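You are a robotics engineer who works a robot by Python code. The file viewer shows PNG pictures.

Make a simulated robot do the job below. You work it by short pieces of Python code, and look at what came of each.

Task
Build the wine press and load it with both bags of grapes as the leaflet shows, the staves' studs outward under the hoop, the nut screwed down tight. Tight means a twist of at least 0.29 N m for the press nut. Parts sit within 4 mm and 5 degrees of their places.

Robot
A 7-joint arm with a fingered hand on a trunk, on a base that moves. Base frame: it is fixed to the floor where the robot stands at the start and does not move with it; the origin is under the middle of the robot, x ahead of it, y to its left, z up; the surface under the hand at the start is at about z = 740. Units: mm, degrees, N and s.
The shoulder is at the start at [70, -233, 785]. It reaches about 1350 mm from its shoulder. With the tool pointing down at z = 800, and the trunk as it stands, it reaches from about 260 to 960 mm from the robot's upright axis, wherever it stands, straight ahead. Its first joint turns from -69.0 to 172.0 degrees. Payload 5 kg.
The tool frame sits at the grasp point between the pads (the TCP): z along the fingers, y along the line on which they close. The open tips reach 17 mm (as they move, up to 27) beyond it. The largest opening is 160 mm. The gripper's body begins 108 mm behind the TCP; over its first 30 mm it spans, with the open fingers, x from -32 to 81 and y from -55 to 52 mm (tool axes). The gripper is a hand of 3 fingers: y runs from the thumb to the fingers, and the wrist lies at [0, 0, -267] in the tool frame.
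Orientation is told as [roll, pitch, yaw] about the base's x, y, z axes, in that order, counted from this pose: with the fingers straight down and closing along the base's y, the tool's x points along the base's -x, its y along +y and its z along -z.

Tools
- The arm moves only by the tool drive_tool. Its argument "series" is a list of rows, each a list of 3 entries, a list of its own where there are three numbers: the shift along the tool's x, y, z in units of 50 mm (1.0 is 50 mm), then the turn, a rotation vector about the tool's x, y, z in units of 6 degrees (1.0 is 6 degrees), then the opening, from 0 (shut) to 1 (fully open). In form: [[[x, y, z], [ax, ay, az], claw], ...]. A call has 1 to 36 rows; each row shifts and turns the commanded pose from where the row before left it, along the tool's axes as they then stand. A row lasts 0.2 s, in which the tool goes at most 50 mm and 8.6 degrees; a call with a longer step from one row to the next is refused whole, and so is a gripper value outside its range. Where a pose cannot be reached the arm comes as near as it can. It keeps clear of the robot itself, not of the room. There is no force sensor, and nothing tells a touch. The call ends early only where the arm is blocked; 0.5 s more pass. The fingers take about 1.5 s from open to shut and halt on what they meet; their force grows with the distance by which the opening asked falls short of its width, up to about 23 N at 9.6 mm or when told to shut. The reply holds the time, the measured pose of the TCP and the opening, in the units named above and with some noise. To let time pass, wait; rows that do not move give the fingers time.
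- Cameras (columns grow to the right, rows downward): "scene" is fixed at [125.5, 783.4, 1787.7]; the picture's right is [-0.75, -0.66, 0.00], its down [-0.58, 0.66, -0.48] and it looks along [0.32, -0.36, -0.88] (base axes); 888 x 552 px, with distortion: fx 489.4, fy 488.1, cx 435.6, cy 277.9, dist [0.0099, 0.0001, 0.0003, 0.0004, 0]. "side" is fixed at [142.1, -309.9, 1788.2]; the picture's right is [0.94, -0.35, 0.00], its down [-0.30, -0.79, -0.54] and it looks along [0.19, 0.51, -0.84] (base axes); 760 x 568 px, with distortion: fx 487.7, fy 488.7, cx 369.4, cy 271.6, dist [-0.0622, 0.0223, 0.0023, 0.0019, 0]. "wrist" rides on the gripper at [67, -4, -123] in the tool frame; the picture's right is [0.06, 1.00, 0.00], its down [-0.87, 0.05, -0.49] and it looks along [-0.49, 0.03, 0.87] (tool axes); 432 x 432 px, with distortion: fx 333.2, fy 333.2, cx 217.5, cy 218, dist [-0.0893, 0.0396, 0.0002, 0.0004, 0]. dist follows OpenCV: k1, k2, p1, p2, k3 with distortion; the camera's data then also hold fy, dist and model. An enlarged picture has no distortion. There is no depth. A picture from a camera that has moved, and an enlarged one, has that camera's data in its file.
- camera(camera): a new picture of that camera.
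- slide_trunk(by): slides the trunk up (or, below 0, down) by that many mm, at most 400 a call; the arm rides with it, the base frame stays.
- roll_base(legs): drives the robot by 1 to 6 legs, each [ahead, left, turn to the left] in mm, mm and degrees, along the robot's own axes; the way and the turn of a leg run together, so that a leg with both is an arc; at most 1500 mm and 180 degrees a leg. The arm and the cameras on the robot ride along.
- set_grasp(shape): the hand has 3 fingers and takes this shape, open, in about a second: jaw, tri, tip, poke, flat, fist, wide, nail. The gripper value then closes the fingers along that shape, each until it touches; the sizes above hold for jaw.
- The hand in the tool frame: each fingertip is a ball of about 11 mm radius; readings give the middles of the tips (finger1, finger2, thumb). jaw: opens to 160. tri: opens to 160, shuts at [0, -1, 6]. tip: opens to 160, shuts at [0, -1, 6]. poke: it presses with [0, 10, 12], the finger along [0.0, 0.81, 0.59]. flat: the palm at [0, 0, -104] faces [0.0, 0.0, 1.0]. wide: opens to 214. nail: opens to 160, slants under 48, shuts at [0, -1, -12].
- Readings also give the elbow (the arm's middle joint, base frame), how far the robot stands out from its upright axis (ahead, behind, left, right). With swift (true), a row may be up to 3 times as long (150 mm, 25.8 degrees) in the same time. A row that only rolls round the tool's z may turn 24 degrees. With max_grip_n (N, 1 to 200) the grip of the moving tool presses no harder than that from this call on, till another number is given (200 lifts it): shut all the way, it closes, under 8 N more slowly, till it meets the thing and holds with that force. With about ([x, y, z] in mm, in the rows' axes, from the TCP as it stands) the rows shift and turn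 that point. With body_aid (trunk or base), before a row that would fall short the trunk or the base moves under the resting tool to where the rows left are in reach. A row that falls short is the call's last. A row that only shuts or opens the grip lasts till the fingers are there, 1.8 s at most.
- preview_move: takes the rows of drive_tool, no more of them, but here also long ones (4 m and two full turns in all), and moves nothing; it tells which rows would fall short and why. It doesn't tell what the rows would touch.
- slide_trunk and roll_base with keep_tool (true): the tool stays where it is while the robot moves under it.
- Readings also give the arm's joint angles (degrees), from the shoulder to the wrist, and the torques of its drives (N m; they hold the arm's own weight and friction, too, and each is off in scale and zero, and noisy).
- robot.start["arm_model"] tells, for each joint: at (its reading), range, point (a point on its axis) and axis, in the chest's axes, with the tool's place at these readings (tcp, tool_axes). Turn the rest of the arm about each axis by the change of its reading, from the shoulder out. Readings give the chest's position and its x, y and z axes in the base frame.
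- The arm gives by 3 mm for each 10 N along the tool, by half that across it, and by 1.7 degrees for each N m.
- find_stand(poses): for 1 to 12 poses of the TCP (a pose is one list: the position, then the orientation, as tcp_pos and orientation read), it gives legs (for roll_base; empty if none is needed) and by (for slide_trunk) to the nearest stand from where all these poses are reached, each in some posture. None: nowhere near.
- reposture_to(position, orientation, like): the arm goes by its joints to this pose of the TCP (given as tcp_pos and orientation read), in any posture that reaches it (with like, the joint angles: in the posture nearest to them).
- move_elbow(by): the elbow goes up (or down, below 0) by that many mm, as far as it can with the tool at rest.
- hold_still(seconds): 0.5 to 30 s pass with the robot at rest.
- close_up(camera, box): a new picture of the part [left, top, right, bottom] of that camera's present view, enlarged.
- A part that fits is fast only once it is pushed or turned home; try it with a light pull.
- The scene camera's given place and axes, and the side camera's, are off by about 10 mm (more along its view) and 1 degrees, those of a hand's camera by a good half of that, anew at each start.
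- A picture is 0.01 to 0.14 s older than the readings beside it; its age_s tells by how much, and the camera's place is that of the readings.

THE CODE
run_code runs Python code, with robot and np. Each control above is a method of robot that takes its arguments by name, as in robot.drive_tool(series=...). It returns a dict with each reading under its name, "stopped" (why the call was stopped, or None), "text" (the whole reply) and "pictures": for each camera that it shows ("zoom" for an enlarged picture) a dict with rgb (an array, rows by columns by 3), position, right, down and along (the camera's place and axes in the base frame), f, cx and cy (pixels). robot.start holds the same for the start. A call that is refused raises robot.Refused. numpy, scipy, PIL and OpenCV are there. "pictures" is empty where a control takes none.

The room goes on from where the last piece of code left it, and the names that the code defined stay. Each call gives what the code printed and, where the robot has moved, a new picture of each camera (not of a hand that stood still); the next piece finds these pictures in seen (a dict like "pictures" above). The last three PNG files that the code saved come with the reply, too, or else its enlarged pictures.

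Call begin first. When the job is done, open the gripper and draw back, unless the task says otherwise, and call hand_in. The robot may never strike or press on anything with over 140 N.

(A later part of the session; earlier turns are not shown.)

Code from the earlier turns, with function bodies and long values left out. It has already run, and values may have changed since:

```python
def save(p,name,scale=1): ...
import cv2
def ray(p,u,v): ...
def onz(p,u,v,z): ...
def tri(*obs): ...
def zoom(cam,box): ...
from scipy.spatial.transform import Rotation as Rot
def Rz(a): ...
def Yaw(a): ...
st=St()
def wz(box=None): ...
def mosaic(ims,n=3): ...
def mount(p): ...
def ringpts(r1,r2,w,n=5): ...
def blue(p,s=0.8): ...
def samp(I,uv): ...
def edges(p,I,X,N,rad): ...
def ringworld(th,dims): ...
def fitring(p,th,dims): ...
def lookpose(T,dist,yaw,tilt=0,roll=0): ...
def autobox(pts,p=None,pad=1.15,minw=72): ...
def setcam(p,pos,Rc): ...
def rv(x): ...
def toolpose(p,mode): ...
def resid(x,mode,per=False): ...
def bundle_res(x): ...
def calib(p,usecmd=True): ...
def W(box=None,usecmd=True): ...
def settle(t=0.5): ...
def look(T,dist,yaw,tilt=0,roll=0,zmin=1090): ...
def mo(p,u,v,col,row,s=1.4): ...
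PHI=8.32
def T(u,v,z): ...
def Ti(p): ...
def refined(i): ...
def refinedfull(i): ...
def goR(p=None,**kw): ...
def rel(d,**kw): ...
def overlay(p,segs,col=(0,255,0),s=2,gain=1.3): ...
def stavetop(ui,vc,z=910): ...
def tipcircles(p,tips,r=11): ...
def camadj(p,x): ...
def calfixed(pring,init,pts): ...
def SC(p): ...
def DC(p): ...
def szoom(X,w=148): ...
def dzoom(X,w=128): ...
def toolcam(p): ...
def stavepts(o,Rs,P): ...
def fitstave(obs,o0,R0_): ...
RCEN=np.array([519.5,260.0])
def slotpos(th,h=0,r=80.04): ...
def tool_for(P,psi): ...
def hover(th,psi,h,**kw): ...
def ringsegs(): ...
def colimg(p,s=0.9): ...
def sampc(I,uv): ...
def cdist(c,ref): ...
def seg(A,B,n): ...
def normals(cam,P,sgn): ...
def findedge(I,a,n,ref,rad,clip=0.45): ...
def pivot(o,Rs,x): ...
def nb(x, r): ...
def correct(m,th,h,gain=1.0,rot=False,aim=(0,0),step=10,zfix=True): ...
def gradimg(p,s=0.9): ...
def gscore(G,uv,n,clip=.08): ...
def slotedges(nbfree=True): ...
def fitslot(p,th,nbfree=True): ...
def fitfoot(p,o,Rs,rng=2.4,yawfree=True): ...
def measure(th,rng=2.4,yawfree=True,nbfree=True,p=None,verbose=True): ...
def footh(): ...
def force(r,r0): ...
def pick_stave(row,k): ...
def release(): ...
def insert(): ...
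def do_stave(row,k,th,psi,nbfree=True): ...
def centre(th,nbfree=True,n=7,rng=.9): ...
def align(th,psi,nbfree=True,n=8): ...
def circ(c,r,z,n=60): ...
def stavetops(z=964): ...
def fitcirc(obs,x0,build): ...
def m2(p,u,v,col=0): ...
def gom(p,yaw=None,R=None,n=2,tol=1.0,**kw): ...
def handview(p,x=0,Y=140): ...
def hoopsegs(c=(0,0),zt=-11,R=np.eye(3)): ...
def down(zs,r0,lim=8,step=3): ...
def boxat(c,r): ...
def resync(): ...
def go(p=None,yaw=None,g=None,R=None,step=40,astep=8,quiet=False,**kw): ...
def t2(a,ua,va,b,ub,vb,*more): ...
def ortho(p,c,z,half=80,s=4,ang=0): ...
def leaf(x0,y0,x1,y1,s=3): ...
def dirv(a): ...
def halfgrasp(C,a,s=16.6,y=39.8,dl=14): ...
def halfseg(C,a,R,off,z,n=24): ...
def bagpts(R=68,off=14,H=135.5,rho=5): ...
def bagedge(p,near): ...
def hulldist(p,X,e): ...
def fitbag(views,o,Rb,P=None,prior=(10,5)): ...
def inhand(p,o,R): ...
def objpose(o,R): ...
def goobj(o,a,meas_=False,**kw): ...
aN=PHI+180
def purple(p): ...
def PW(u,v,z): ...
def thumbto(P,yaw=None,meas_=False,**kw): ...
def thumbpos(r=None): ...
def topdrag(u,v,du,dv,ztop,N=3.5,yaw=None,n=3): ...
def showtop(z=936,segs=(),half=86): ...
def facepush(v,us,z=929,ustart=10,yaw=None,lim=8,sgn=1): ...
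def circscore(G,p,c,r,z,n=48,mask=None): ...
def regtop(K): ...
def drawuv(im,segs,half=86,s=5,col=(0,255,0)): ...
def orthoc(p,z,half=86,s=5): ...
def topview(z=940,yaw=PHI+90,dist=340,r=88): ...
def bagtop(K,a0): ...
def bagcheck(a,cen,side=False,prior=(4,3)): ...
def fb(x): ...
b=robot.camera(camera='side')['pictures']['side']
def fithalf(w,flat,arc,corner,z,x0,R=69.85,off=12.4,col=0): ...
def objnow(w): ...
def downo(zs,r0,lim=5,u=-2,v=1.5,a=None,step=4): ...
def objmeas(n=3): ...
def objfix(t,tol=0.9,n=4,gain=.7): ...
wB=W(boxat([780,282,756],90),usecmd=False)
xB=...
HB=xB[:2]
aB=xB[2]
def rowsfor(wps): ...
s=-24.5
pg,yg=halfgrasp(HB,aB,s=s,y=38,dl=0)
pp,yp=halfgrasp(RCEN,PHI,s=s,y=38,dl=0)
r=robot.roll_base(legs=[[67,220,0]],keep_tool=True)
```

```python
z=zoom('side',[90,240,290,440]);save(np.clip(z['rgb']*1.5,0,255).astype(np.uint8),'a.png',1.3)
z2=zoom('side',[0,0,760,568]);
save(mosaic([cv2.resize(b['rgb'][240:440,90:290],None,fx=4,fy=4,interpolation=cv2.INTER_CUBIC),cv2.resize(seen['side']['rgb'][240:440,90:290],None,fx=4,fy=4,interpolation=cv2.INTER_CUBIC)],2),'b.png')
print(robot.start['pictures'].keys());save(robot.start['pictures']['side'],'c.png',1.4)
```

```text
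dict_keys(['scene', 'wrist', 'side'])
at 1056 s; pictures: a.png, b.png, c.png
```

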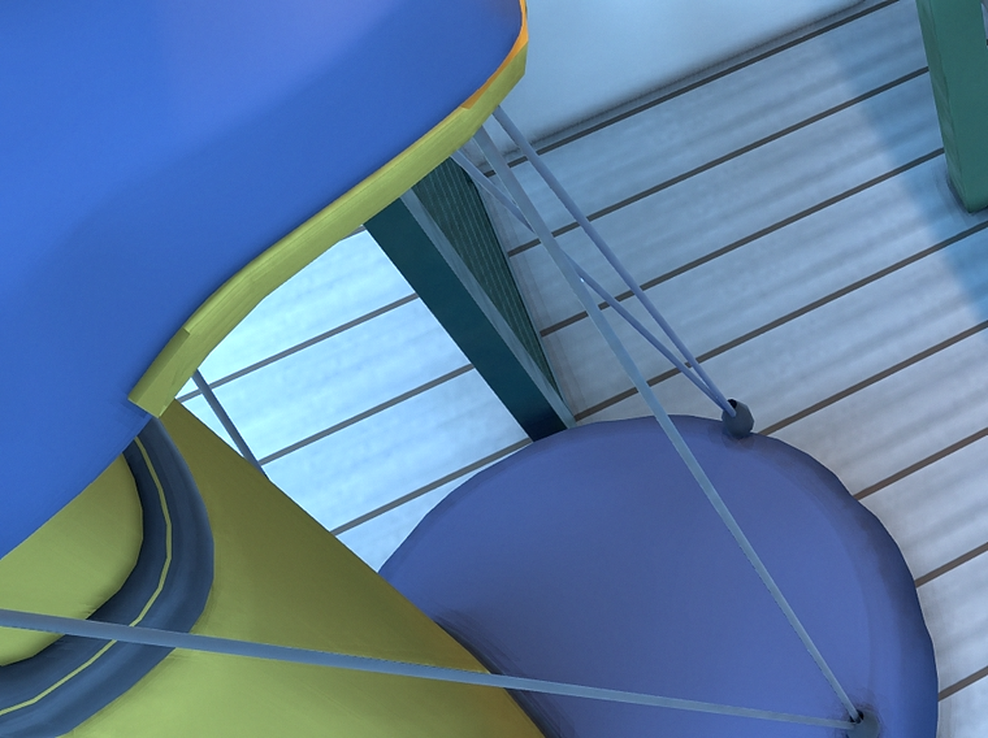

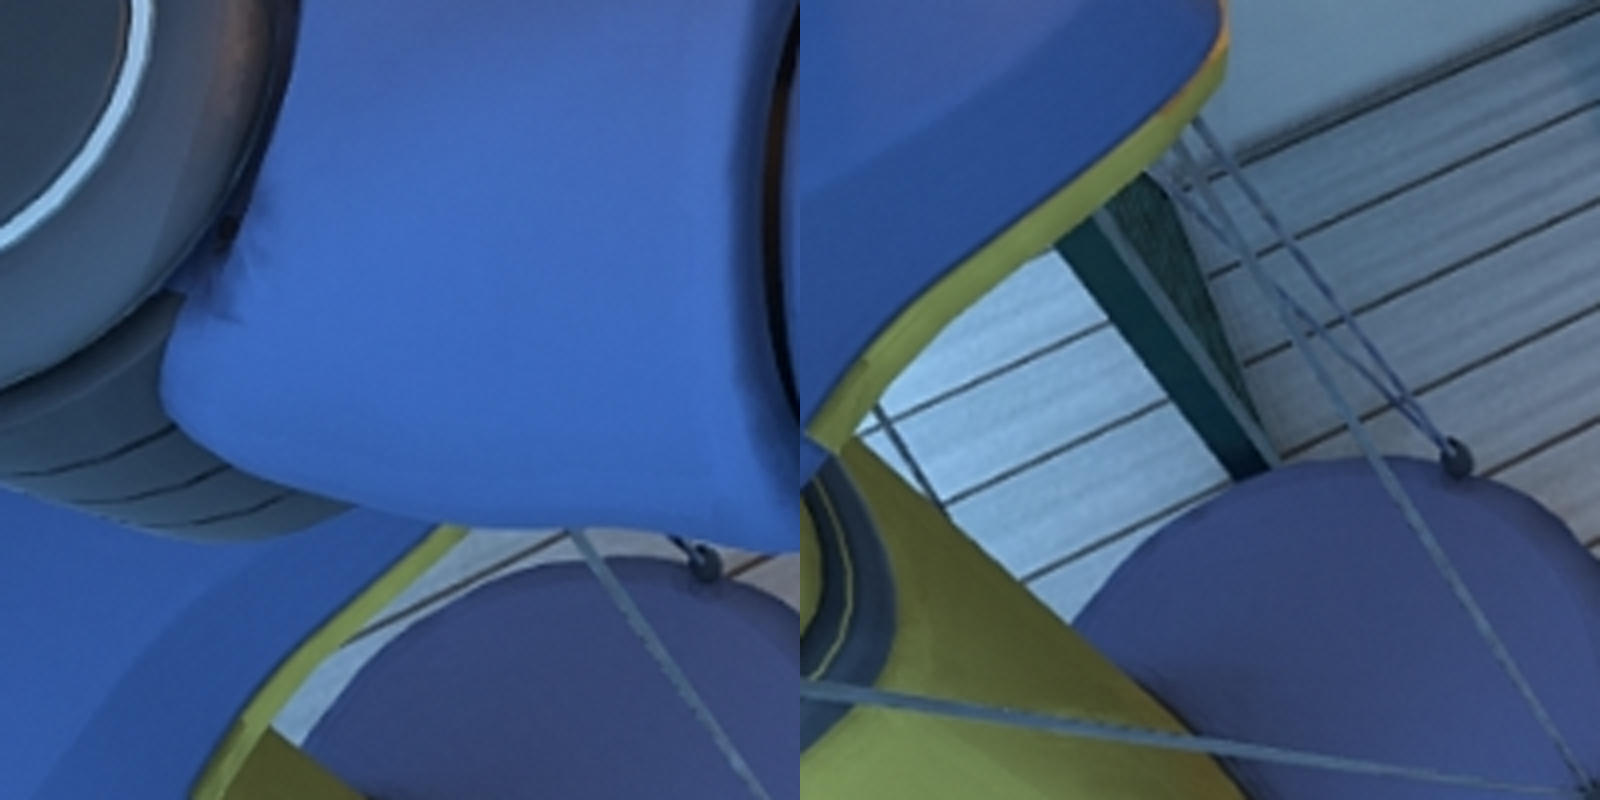

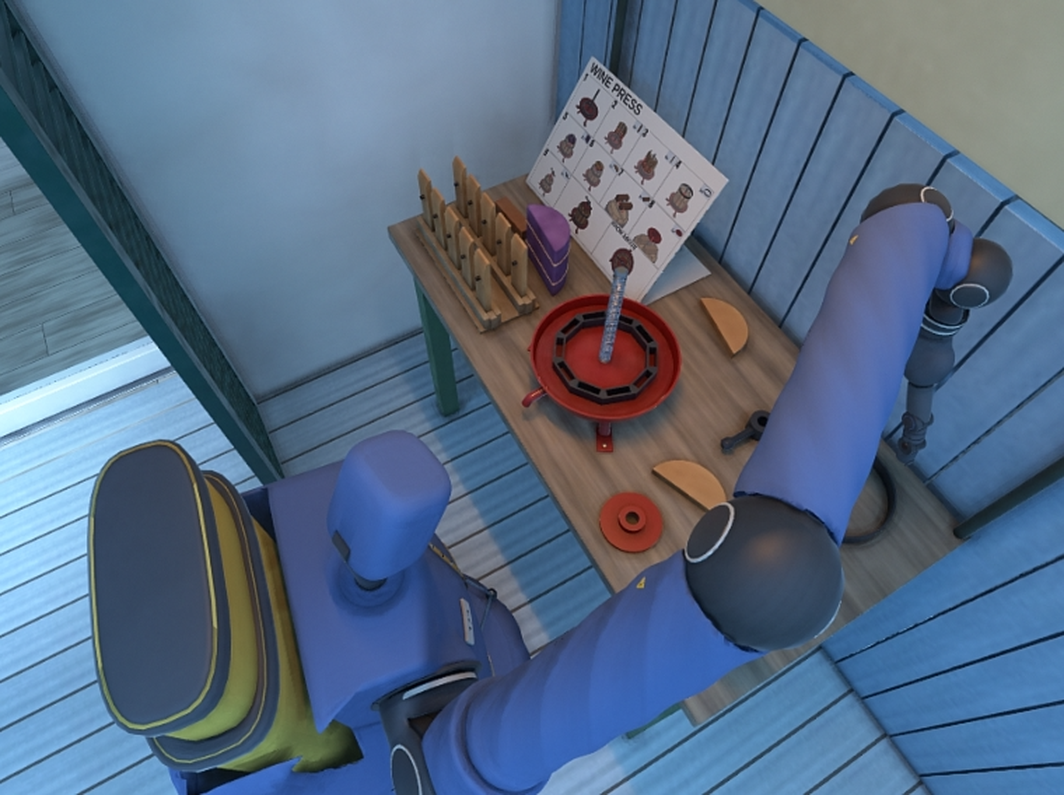

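```python
print([np.round(Ti(onz(*m2(wB,u,v),740)),1) for u,v in [(16,100),(6,500),(1,800)]])
w1=W([0,0,432,432],usecmd=False)
go([700,260,1100],20,quiet=True);p_,R_=lookpose([880,330,800],330,PHI,35,0);print(p_)
w2=W([0,0,432,432],usecmd=False)
save(mosaic([overlay(w1,[],gain=1.6),overlay(w2,[],gain=1.6)],2),'a.png')
```

```text
[array([920.4,  96.1, 740. ]), array([919.4, 197.1, 740. ]), array([918.1, 275. , 740. ])]
[898.62 326.51 990.71]
at 1058 s; pictures: scene, wrist, side, a.png
```

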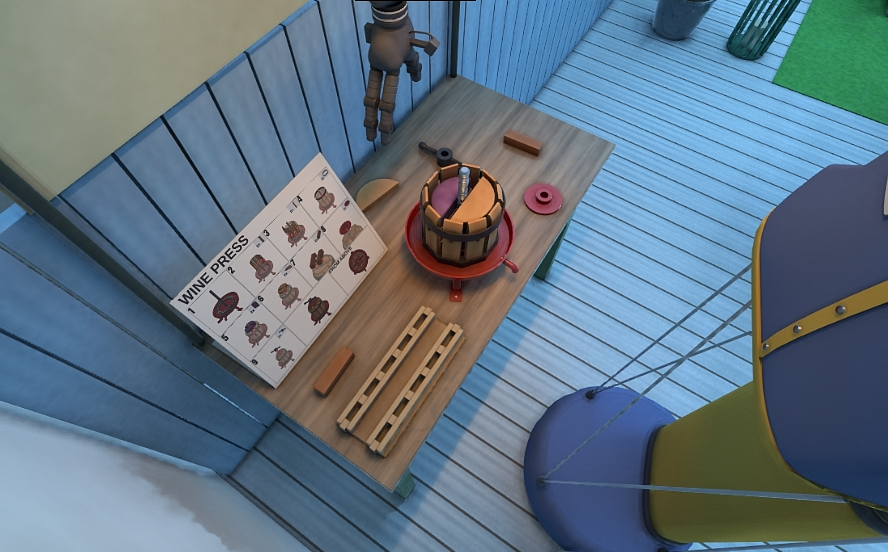

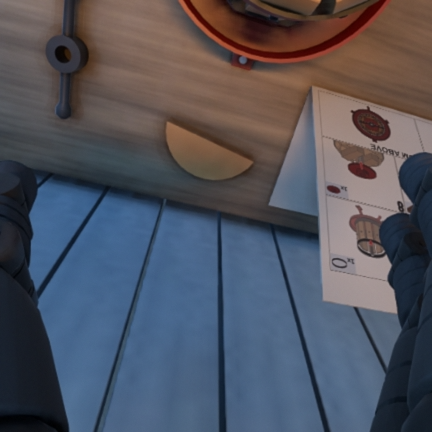

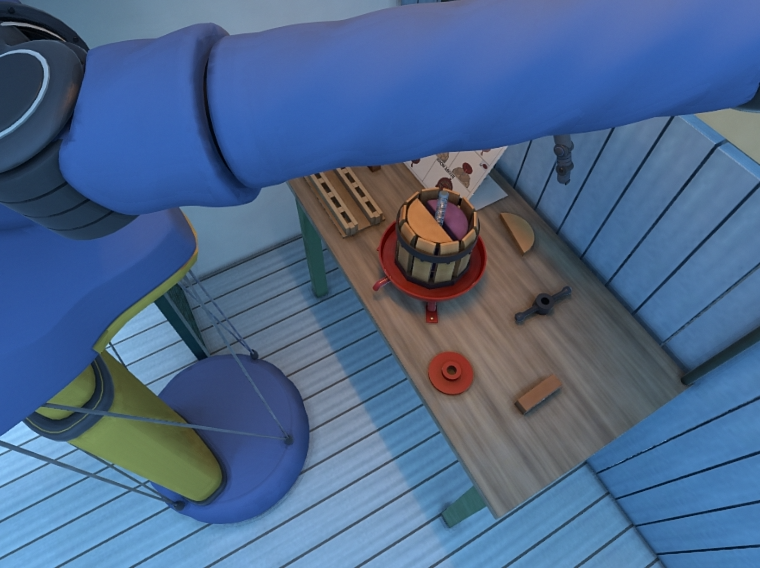

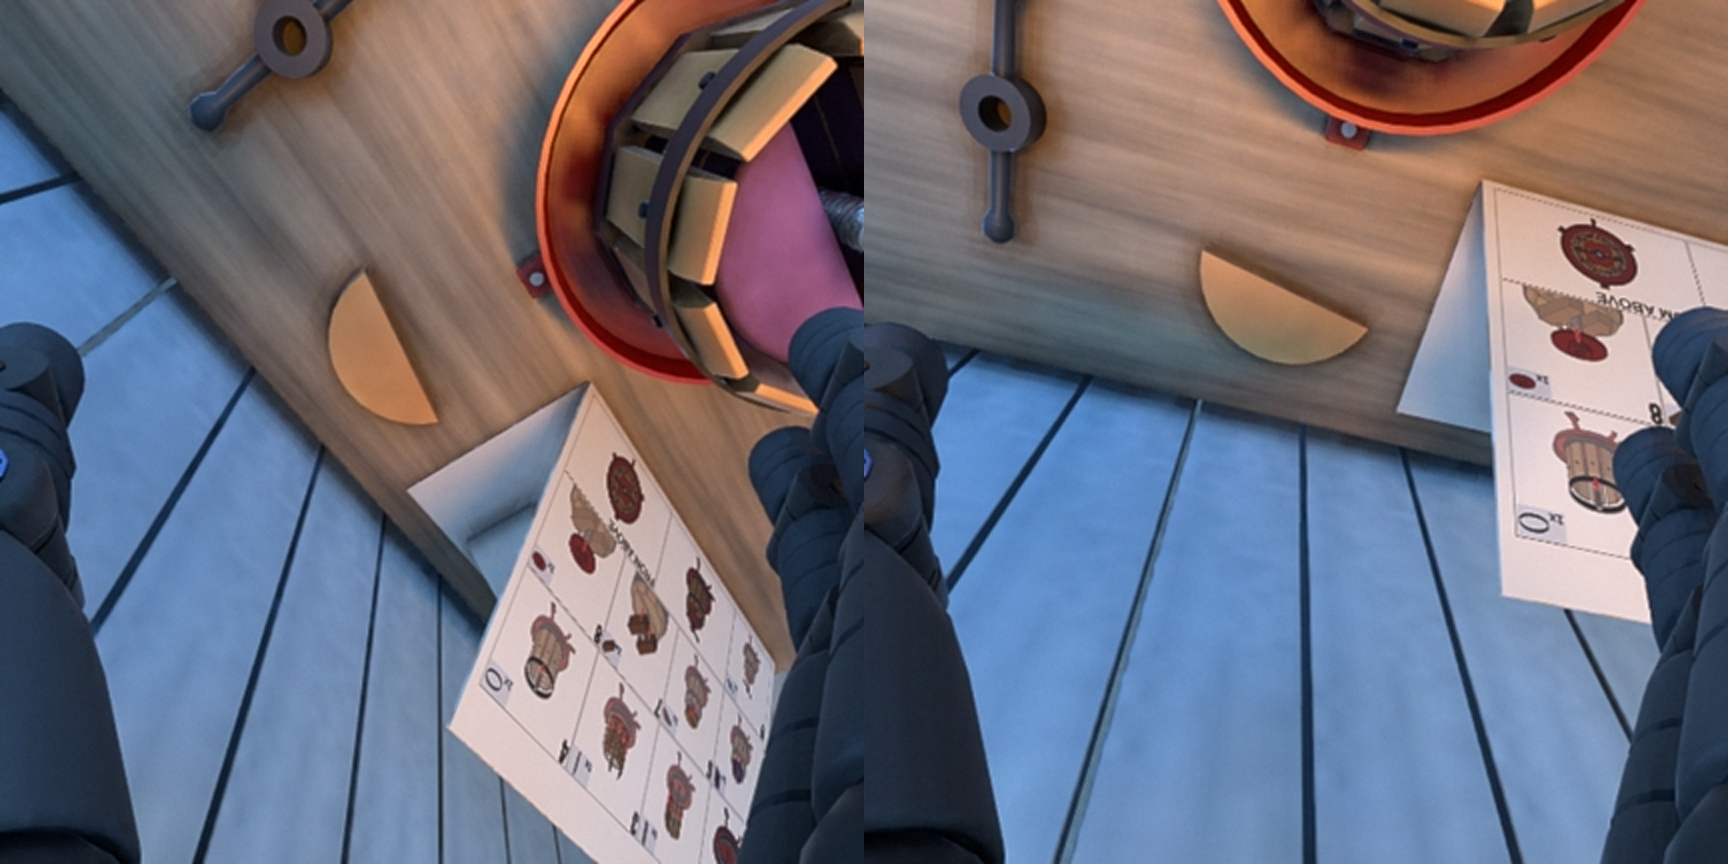

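```python
A=[(177,280),(253,368),(323,446),(386,515)];B=[(1090,376),(1199,399),(1303,424),(1403,447)]
for a_,b_ in zip(A,B):
    o1,d1=ray(*m2(w1,*a_));o2,d2=ray(*m2(w2,*b_,1));t=np.linalg.solve(np.c_[d1[:2],-d2[:2]],(o2-o1)[:2]);print(np.round(Ti(o1+t[0]*d1),1),np.round(Ti(onz(*m2(w1,*a_),740)),1),np.round(Ti(onz(*m2(w2,*b_,1),740)),1))
print('leaflet corner',tri(m2(w1,447,727),m2(w2,1503,596,1)))
pg,yg=halfgrasp(HB,aB,s=-21.5,y=39,dl=-8);print(pg,yg,Ti(pg))
go([740,230,1090],yg,g=0.48)
go([770,245,900],yg)
r=gom([pg[0]-12,pg[1],800],yg)
w=W([0,0,432,432],usecmd=False)
save(overlay(w,[halfseg(HB,aB,69.85,12.4,756)]+tipcircles(w,r['fingertips'])),'a.png')
save(szoom([810,270,830],150),'b.png');save(dzoom([810,270,830],150),'c.png')
```

```text
[926.5  25.6 727.1] [920.   25.5 740. ] [921.7  27.6 740. ]
[934.  118.2 717. ] [922.3 114.  740. ] [919.6 119.3 740. ]
[936.7 215.9 712.5] [922.8 205.7 740. ] [920.5 211.2 740. ]
[934.8 312.7 715.6] [922.4 299.  740. ] [920.3 303.3 740. ]
leaflet corner (array([ 798.28,  407.39, 1001.61]), [0.5, 0.5])
[798.06 261.31   0.  ] -84.5218782111989 [827.48 143.08   0.  ]
go [ 740.  230. 1090.] -84.5 err [-2.4 -0.2 -2.1] [-0.21  0.08 -0.28] open 76.3 q [ 100   48 -114   92  -73    6  153]
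go [770. 245. 900.] -84.5 err [ 0.   3.6 -4.1] [-0.21  0.08 -0.18] open 76.5 q [  88   41 -119   78  -60    4  148]
at [783.8, 259.8, 801.7] [0.0, 0.1, -84.7] open 76.5 q [  81   36 -120   67  -54    6  145]
at 1068 s; pictures: scene, wrist, side, a.png, b.png, c.png
```

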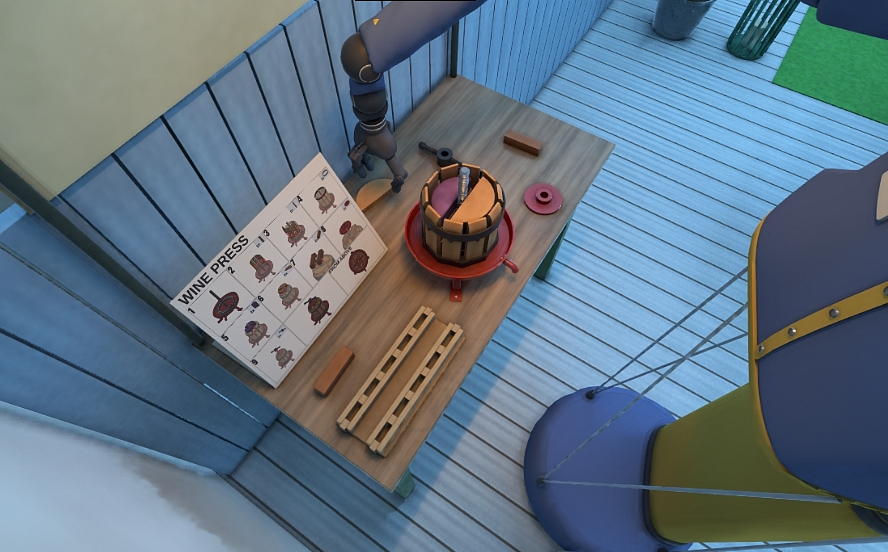

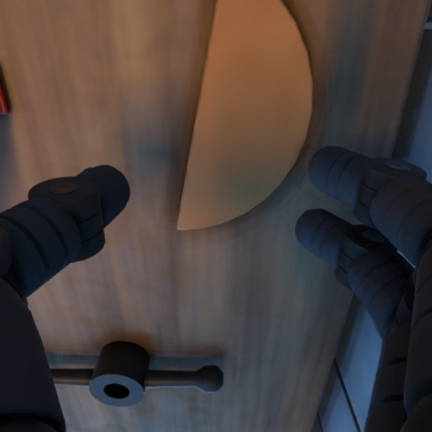

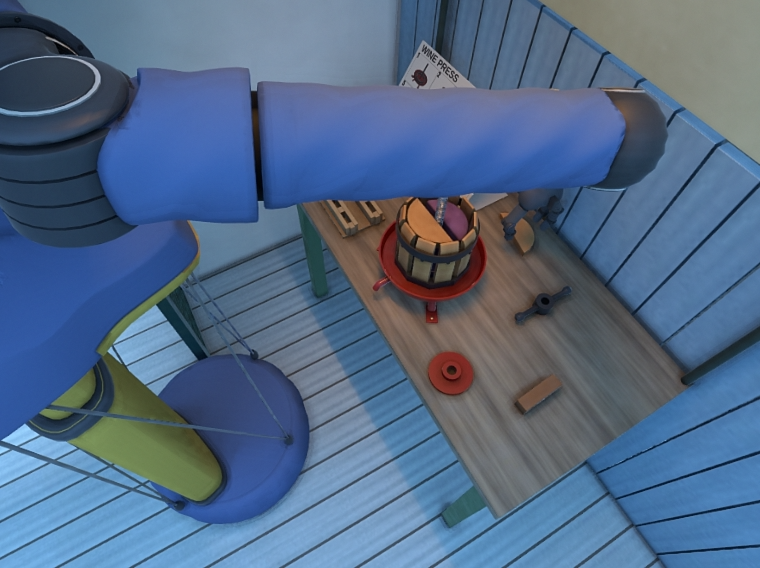

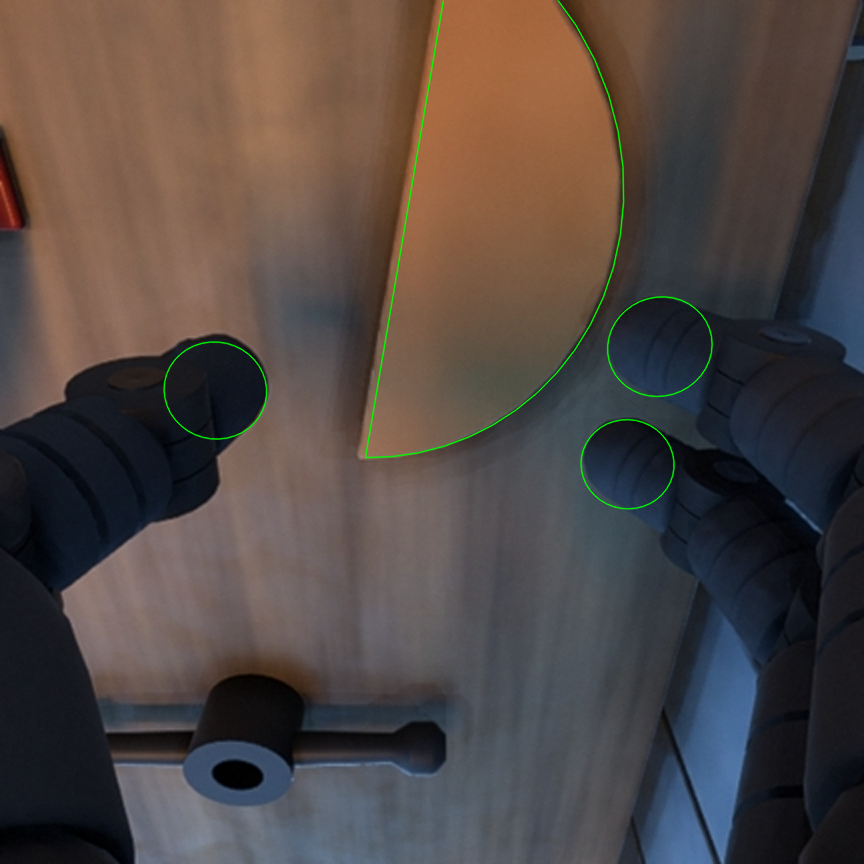

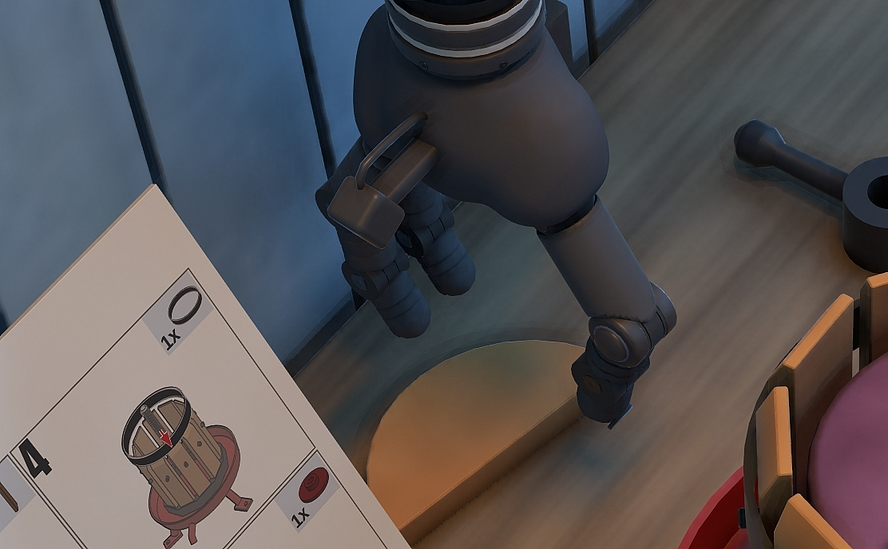

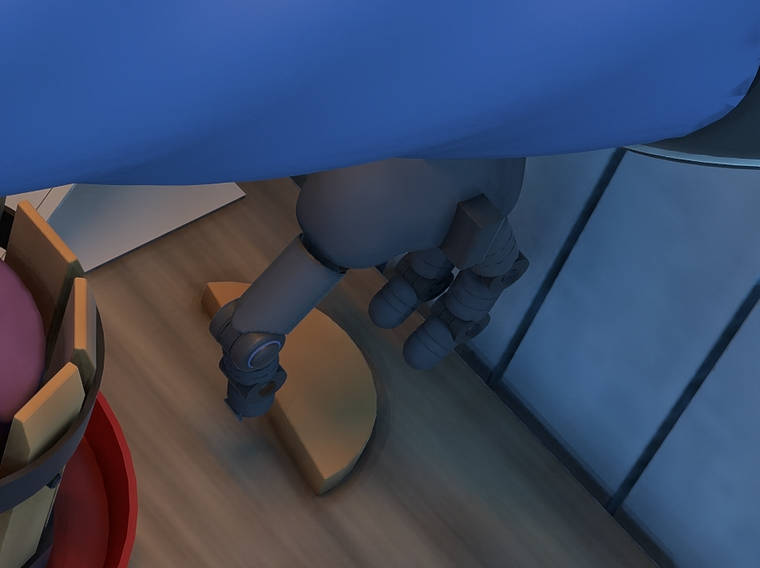

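```python
HB=HB+[-1.3,0];pg,yg=halfgrasp(HB,aB,s=-21.5,y=39,dl=-8)
r=gom([pg[0],pg[1],780],step=8)
r0=gom([pg[0],pg[1],767],step=4)
def touchtable(r0,zs=(763,761,760,759,758,757,756),lim=1.8):
    down(zs,r0,lim=lim)
touchtable(r0)
rel([0,0,2.0],quiet=True);r=settle();print(r['tcp_pos'])
for g in [0.42,0.38,0.34,0.30,0.25,0.15]:
    r=goR(g=g,quiet=True,max_grip_n=12);r=settle();print(g,r['opening'],r['fingertips'],r['tcp_pos'],force(r,r0))
rel([0,0,8],step=4,quiet=True);rel([0,0,20],step=8,quiet=True);r=settle();print(r['opening'],r['fingertips'],force(r,r0))
w=W([0,0,432,432],usecmd=False);o,a=objnow(w)
save(overlay(w,[halfseg(o,a,69.85,12.4,o[2])]),'a.png')
```

```text
at [798.2, 262.2, 779.2] [0.0, 0.2, -84.7] open 76.5 q [  78   34 -120   62  -53    7  143]
at [796.8, 261.8, 766.1] [0.0, 0.2, -84.7] open 76.5 q [  77   33 -120   60  -52    7  142]
763 [797.3, 259.7, 764.1] [ 0.61  0.28 -0.65] 76.5
761 [797.2, 261.1, 761.6] [ 0.08  0.24 -0.06] 76.5
760 [798.3, 259.9, 760.4] [ 0.81  0.22 -0.93] 76.5
759 [797.7, 261.3, 758.7] [ 0.12  0.31 -0.07] 76.5
758 [797.8, 261.3, 758.3] [1.43 0.06 0.48] 76.5
757 [797.8, 261.3, 758.3] [1.2  0.35 1.03] 76.5
756 [797.8, 260.7, 759.0] [1.36 0.42 2.73] 76.3
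[798.0, 260.6, 757.7]
0.42 67.8 [[15.5, 45.0, 7.3], [-15.4, 44.2, 6.7], [-0.1, -46.1, 4.8]] [798.0, 260.4, 757.8] [0.61 0.29 0.82]
0.38 61.5 [[14.8, 41.1, 6.4], [-15.0, 40.7, 5.6], [0.6, -42.9, 4.8]] [798.0, 260.4, 757.6] [1.14 0.05 0.11]
0.34 56.2 [[15.1, 38.3, 5.5], [-15.0, 36.3, 5.7], [0.4, -39.9, 4.3]] [798.0, 260.4, 757.5] [ 1.3  -0.07 -0.32]
0.3 49.9 [[14.8, 39.5, 7.6], [-14.3, 30.5, 4.9], [0.0, -36.9, 4.6]] [798.0, 260.3, 757.9] [ 0.27 -0.18  1.05]
0.25 49.0 [[14.8, 39.5, 7.6], [-14.9, 30.1, 5.0], [0.0, -35.5, 5.3]] [798.1, 260.4, 757.7] [ 1.42 -0.43  0.27]
0.15 49.0 [[14.8, 39.5, 7.6], [-14.9, 30.1, 5.0], [0.0, -35.5, 5.3]] [798.1, 260.4, 757.7] [ 0.93 -0.7   0.81]
49.0 [[14.8, 39.5, 7.6], [-14.9, 30.1, 5.0], [0.0, -35.5, 5.3]] [ 0.39 -0.24 -0.87]
at 1092 s; pictures: scene, wrist, side, a.png
```

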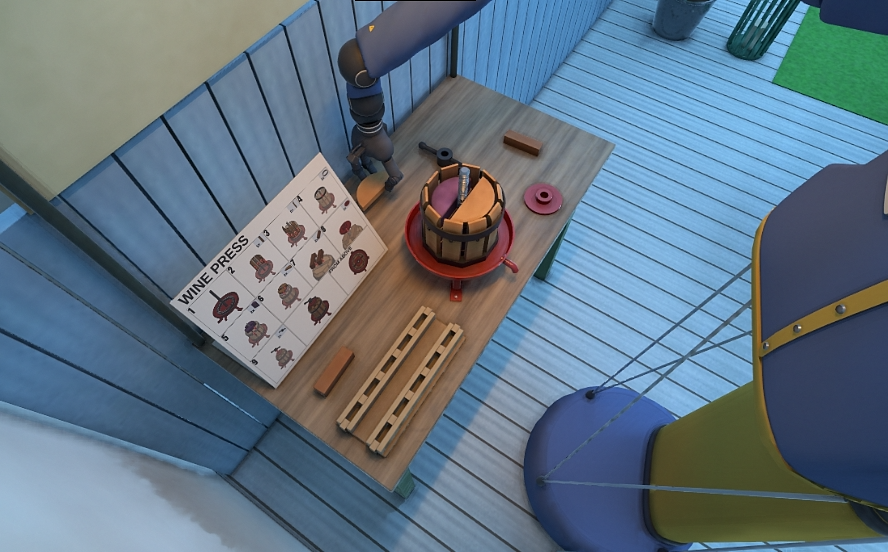

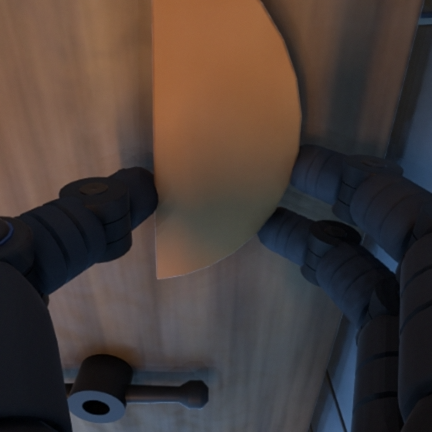

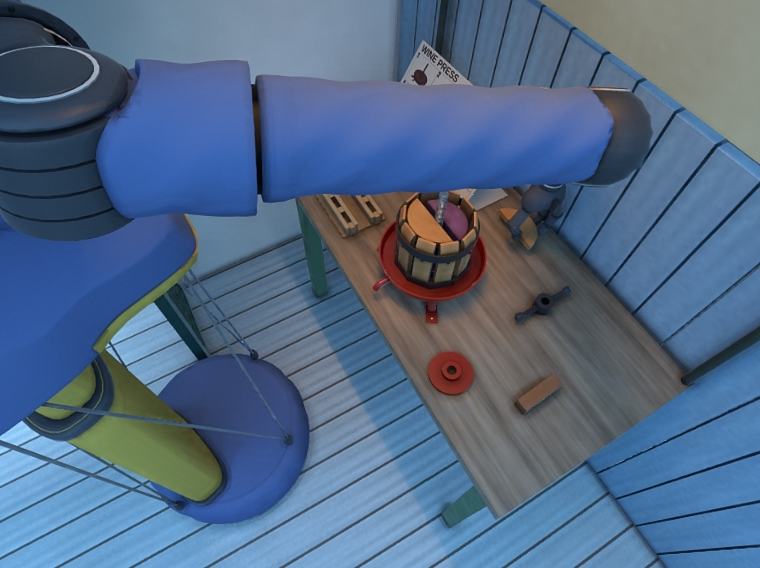

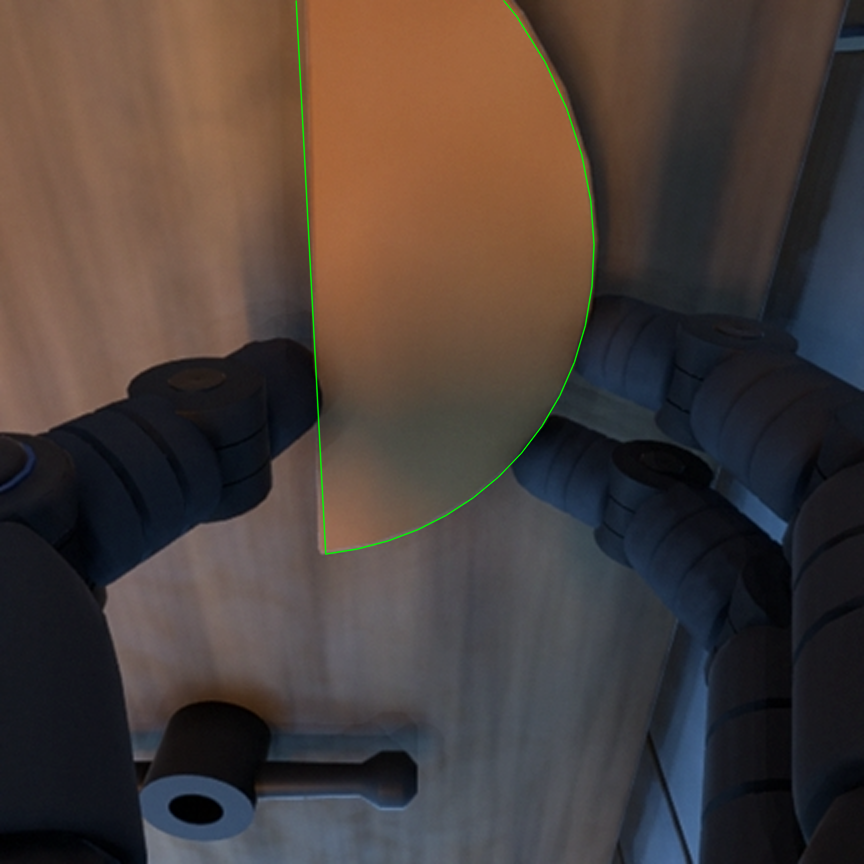

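```python
zt=w['tp'][2]-1.9
x=fithalf(w,[(310,2),(314,250),(317,470)],[(514,2),(566,90),(591,170),(599,240),(589,320),(549,415),(470,497),(400,535)],[(319,555)],zt,[*HB,5])
st.bo,st.bR=inhand(w,np.array([x[0],x[1],zt]),Rz(x[2]));print(st.bo,st.bR)
print('thumb in board frame',st.bR.T@(np.array([0,-35.5,5])-st.bo))
go([775,245,880],R=st.R);go([745,230,1090],R=st.R)
goobj(PW(2,-1.5,1085),PHI-2,meas_=True)
w=W([0,0,432,432],usecmd=False);o,a=objnow(w);print(Ti(o-[*RCEN,0]),a%360)
save(overlay(w,[halfseg(o,a,69.85,12.4,o[2]),circ(RCEN,7.3,1037.9),halfseg(RCEN,aN,69.85,12.4,955)]),'a.png')
```

```text
[757.01 280.2    4.28] [ 0.   0.  -0.1  0.1 -0.   0.2  0.2  0.3 -0.  -0.3 -0.6 -0.1  0.8]
[ 24.9  -38.8    1.92] [[-0.02  1.    0.  ]
 [ 1.    0.02 -0.  ]
 [-0.    0.   -1.  ]]
thumb in board frame [  3.74 -24.84  -3.08]
go [775. 245. 880.] -84.5 err [-1.4 -0.3 -1.3] [ 0.1   0.01 -0.08] open 49.0 q [  86   41 -119   76  -58    4  147]
go [ 745.  230. 1090.] -84.5 err [-4.2 -0.5 -1.1] [-0.11  0.09 -0.18] open 49.1 q [ 102   48 -116   92  -73    7  153]
at [563.4, 239.1, 1086.7] [-0.1, 0.2, -82.8] open 49.0 q [ 101   53 -114  117  -74   -1  170]
[   2.74   -2.88 1085.27] 6.15293944967221
at 1099 s; pictures: scene, wrist, side, a.png
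```

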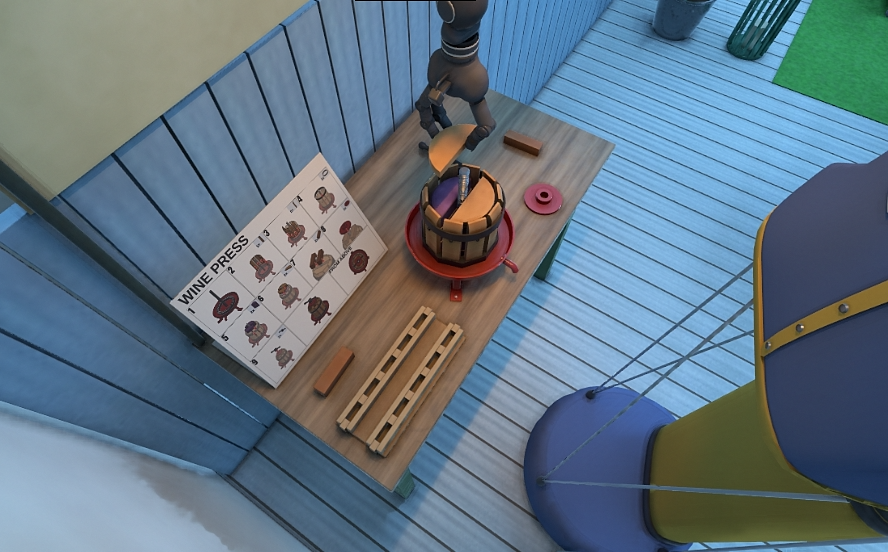

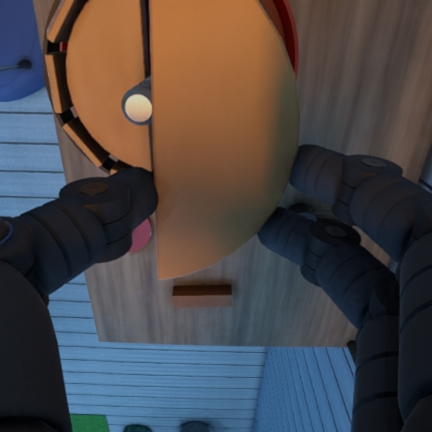

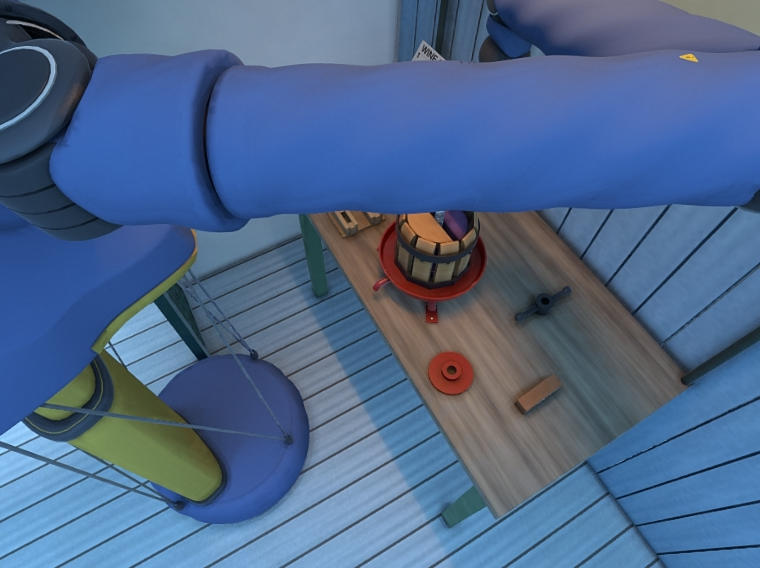

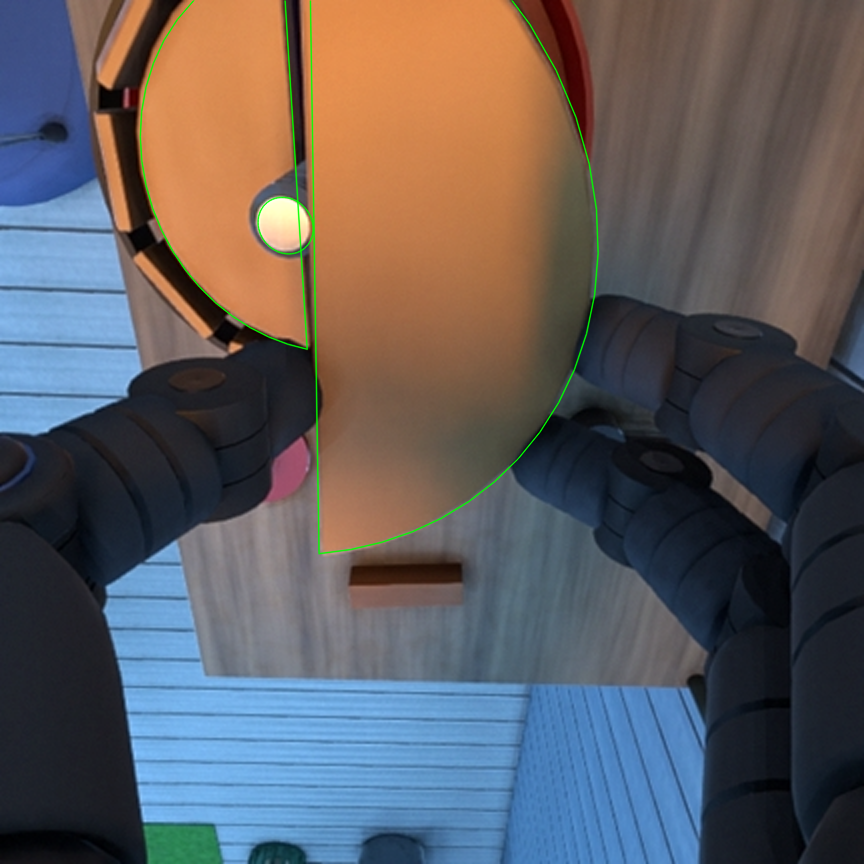

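```python
r0=goobj(PW(2,-1.5,1064),PHI-2,meas_=True)
ok=downo([1056,1050,1044,1036,1028,1018,1005,994],r0,a=PHI-2,u=2,v=-1.5)
objfix([1.5,-0.5,990])
print(st.last['joint angles'])
w=W([0,0,432,432],usecmd=False);o,a=objnow(w)
save(overlay(w,[halfseg(o,a,69.85,12.4,o[2]),circ(RCEN,7.3,1037.9),halfseg(RCEN,aN,69.85,12.4,955)]),'a.png')
save(szoom(PW(0,0,980),110),'b.png')
```

```text
at [562.7, 238.5, 1065.7] [-0.1, 0.2, -82.8] open 49.0 q [ 100   53 -115  117  -72   -2  170]
1056 [   1.7   -1.5 1055.9] [0.4 0.6 0.2] 49.0
1050 [   0.7   -1.5 1050. ] [ 1.9  0.6 -1.1] 49.0
1044 [   1.1   -0.5 1043.6] [ 2.2  1.  -1.8] 49.0
1036 [  -1.1    0.2 1035.2] [ 2.3  0.1 -1.4] 49.0
1028 [   1.8    0.9 1026.2] [ 3.2  1.2 -2.9] 49.0
1018 [   0.5   -1.7 1015.6] [ 4.3  0.9 -3.8] 49.0
1005 [   0.7    0.  1004.9] [ 4.4  1.  -3.7] 48.7
994 [  1.    0.2 992.1] [ 6.1  1.3 -5.7] 48.7
obj [  1.    0.1 992.1] 6.2
obj [  0.9  -0.3 991. ] 6.2
obj [  0.6  -0.6 991.9] 6.2
obj [  2.7  -1.9 988.3] 6.2
[93.0, 51.6, -115.8, 112.7, -67.5, -7.4, 167.2]
at 1118 s; pictures: scene, wrist, side, a.png, b.png
```

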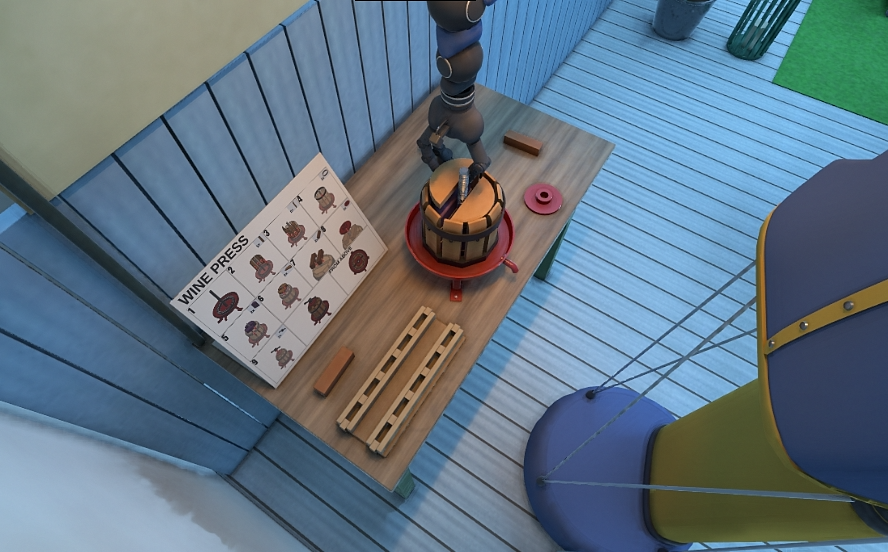

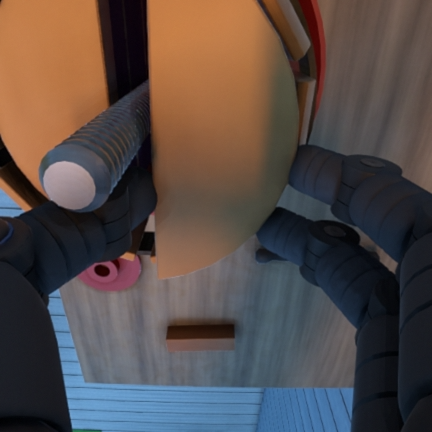

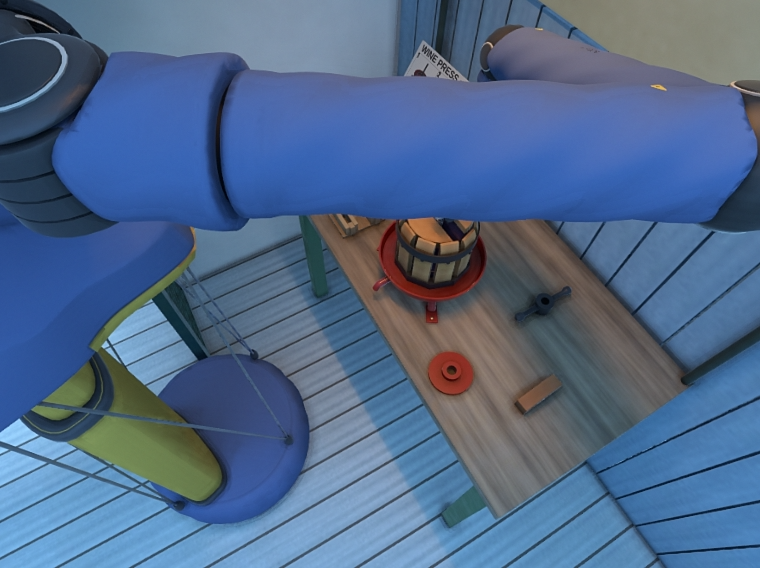

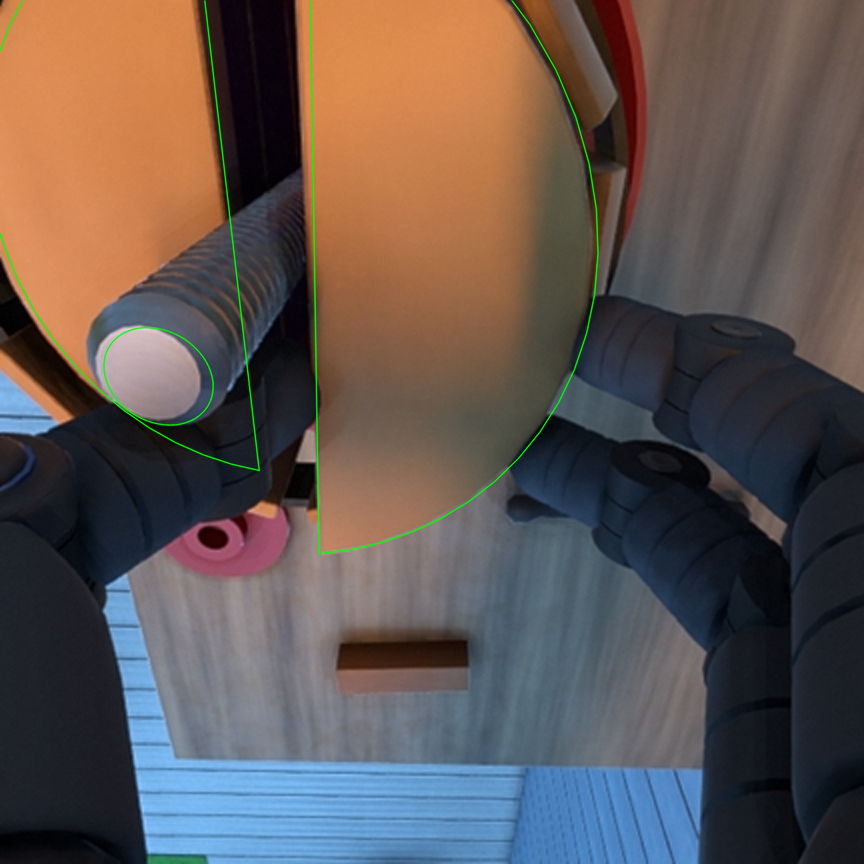

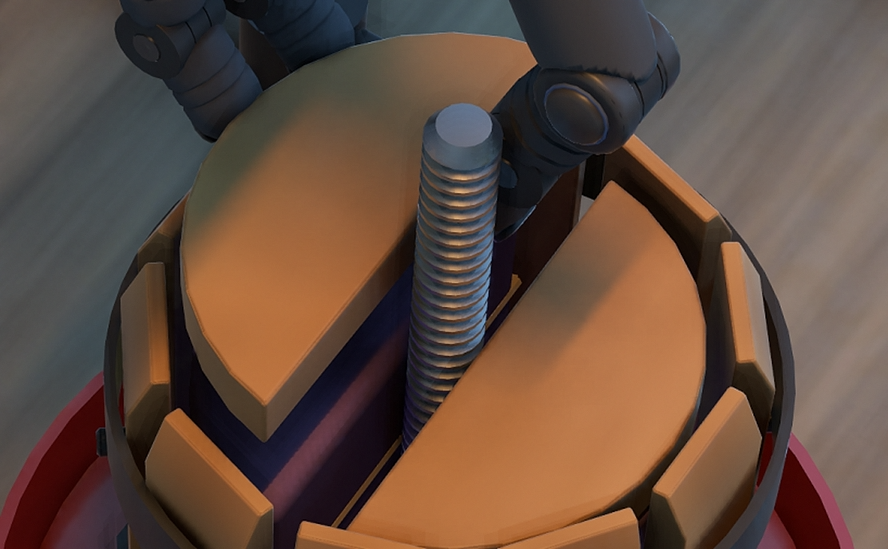

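```python
r0=settle()
P,a=objmeas();print(P)
rel([0,0,985.5-P[2]],quiet=True,step=2);r=settle();print(force(r,r0))
objfix([1.4,-0.3,983.5],tol=1.0,gain=.5,n=4);r=settle();print(force(r,r0),objmeas())
r=goR(g=0.5,quiet=True,max_grip_n=200);r=settle();print(r['opening'])
w=W([0,0,432,432],usecmd=False)
save(overlay(w,[halfseg(RCEN,PHI,69.85,12.4,955),halfseg(RCEN,aN,69.85,12.4,955),circ(RCEN,7.3,1037.9)]),'a.png')
rel([0,-2,40],step=10,quiet=True);rel([0,0,90],step=30,quiet=True)
goR(g=1,quiet=True)
K=topview(955)
im=orthoc(K,955);drawuv(im,[halfseg(RCEN,aN,69.85,12.4,955),halfseg(RCEN,PHI,69.85,12.4,955)]);save(im,'b.png')
```

```text
[  1.37  -0.86 989.53]
[-0.34  0.19  0.32]
obj [  2.5   0.4 986.8] 6.2
obj [  2.    0.9 985.4] 6.2
obj [  1.8  -0.2 984.7] 6.2
obj [  1.5   0.7 983.6] 6.2
[-0.33 -0.09 -0.03] (array([  0.62,  -0.45, 983.13]), np.float64(6.17164661257431))
79.3
reg [ 1.59  0.   -0.5 ]
at 1139 s; pictures: scene, wrist, side, a.png, b.png
```

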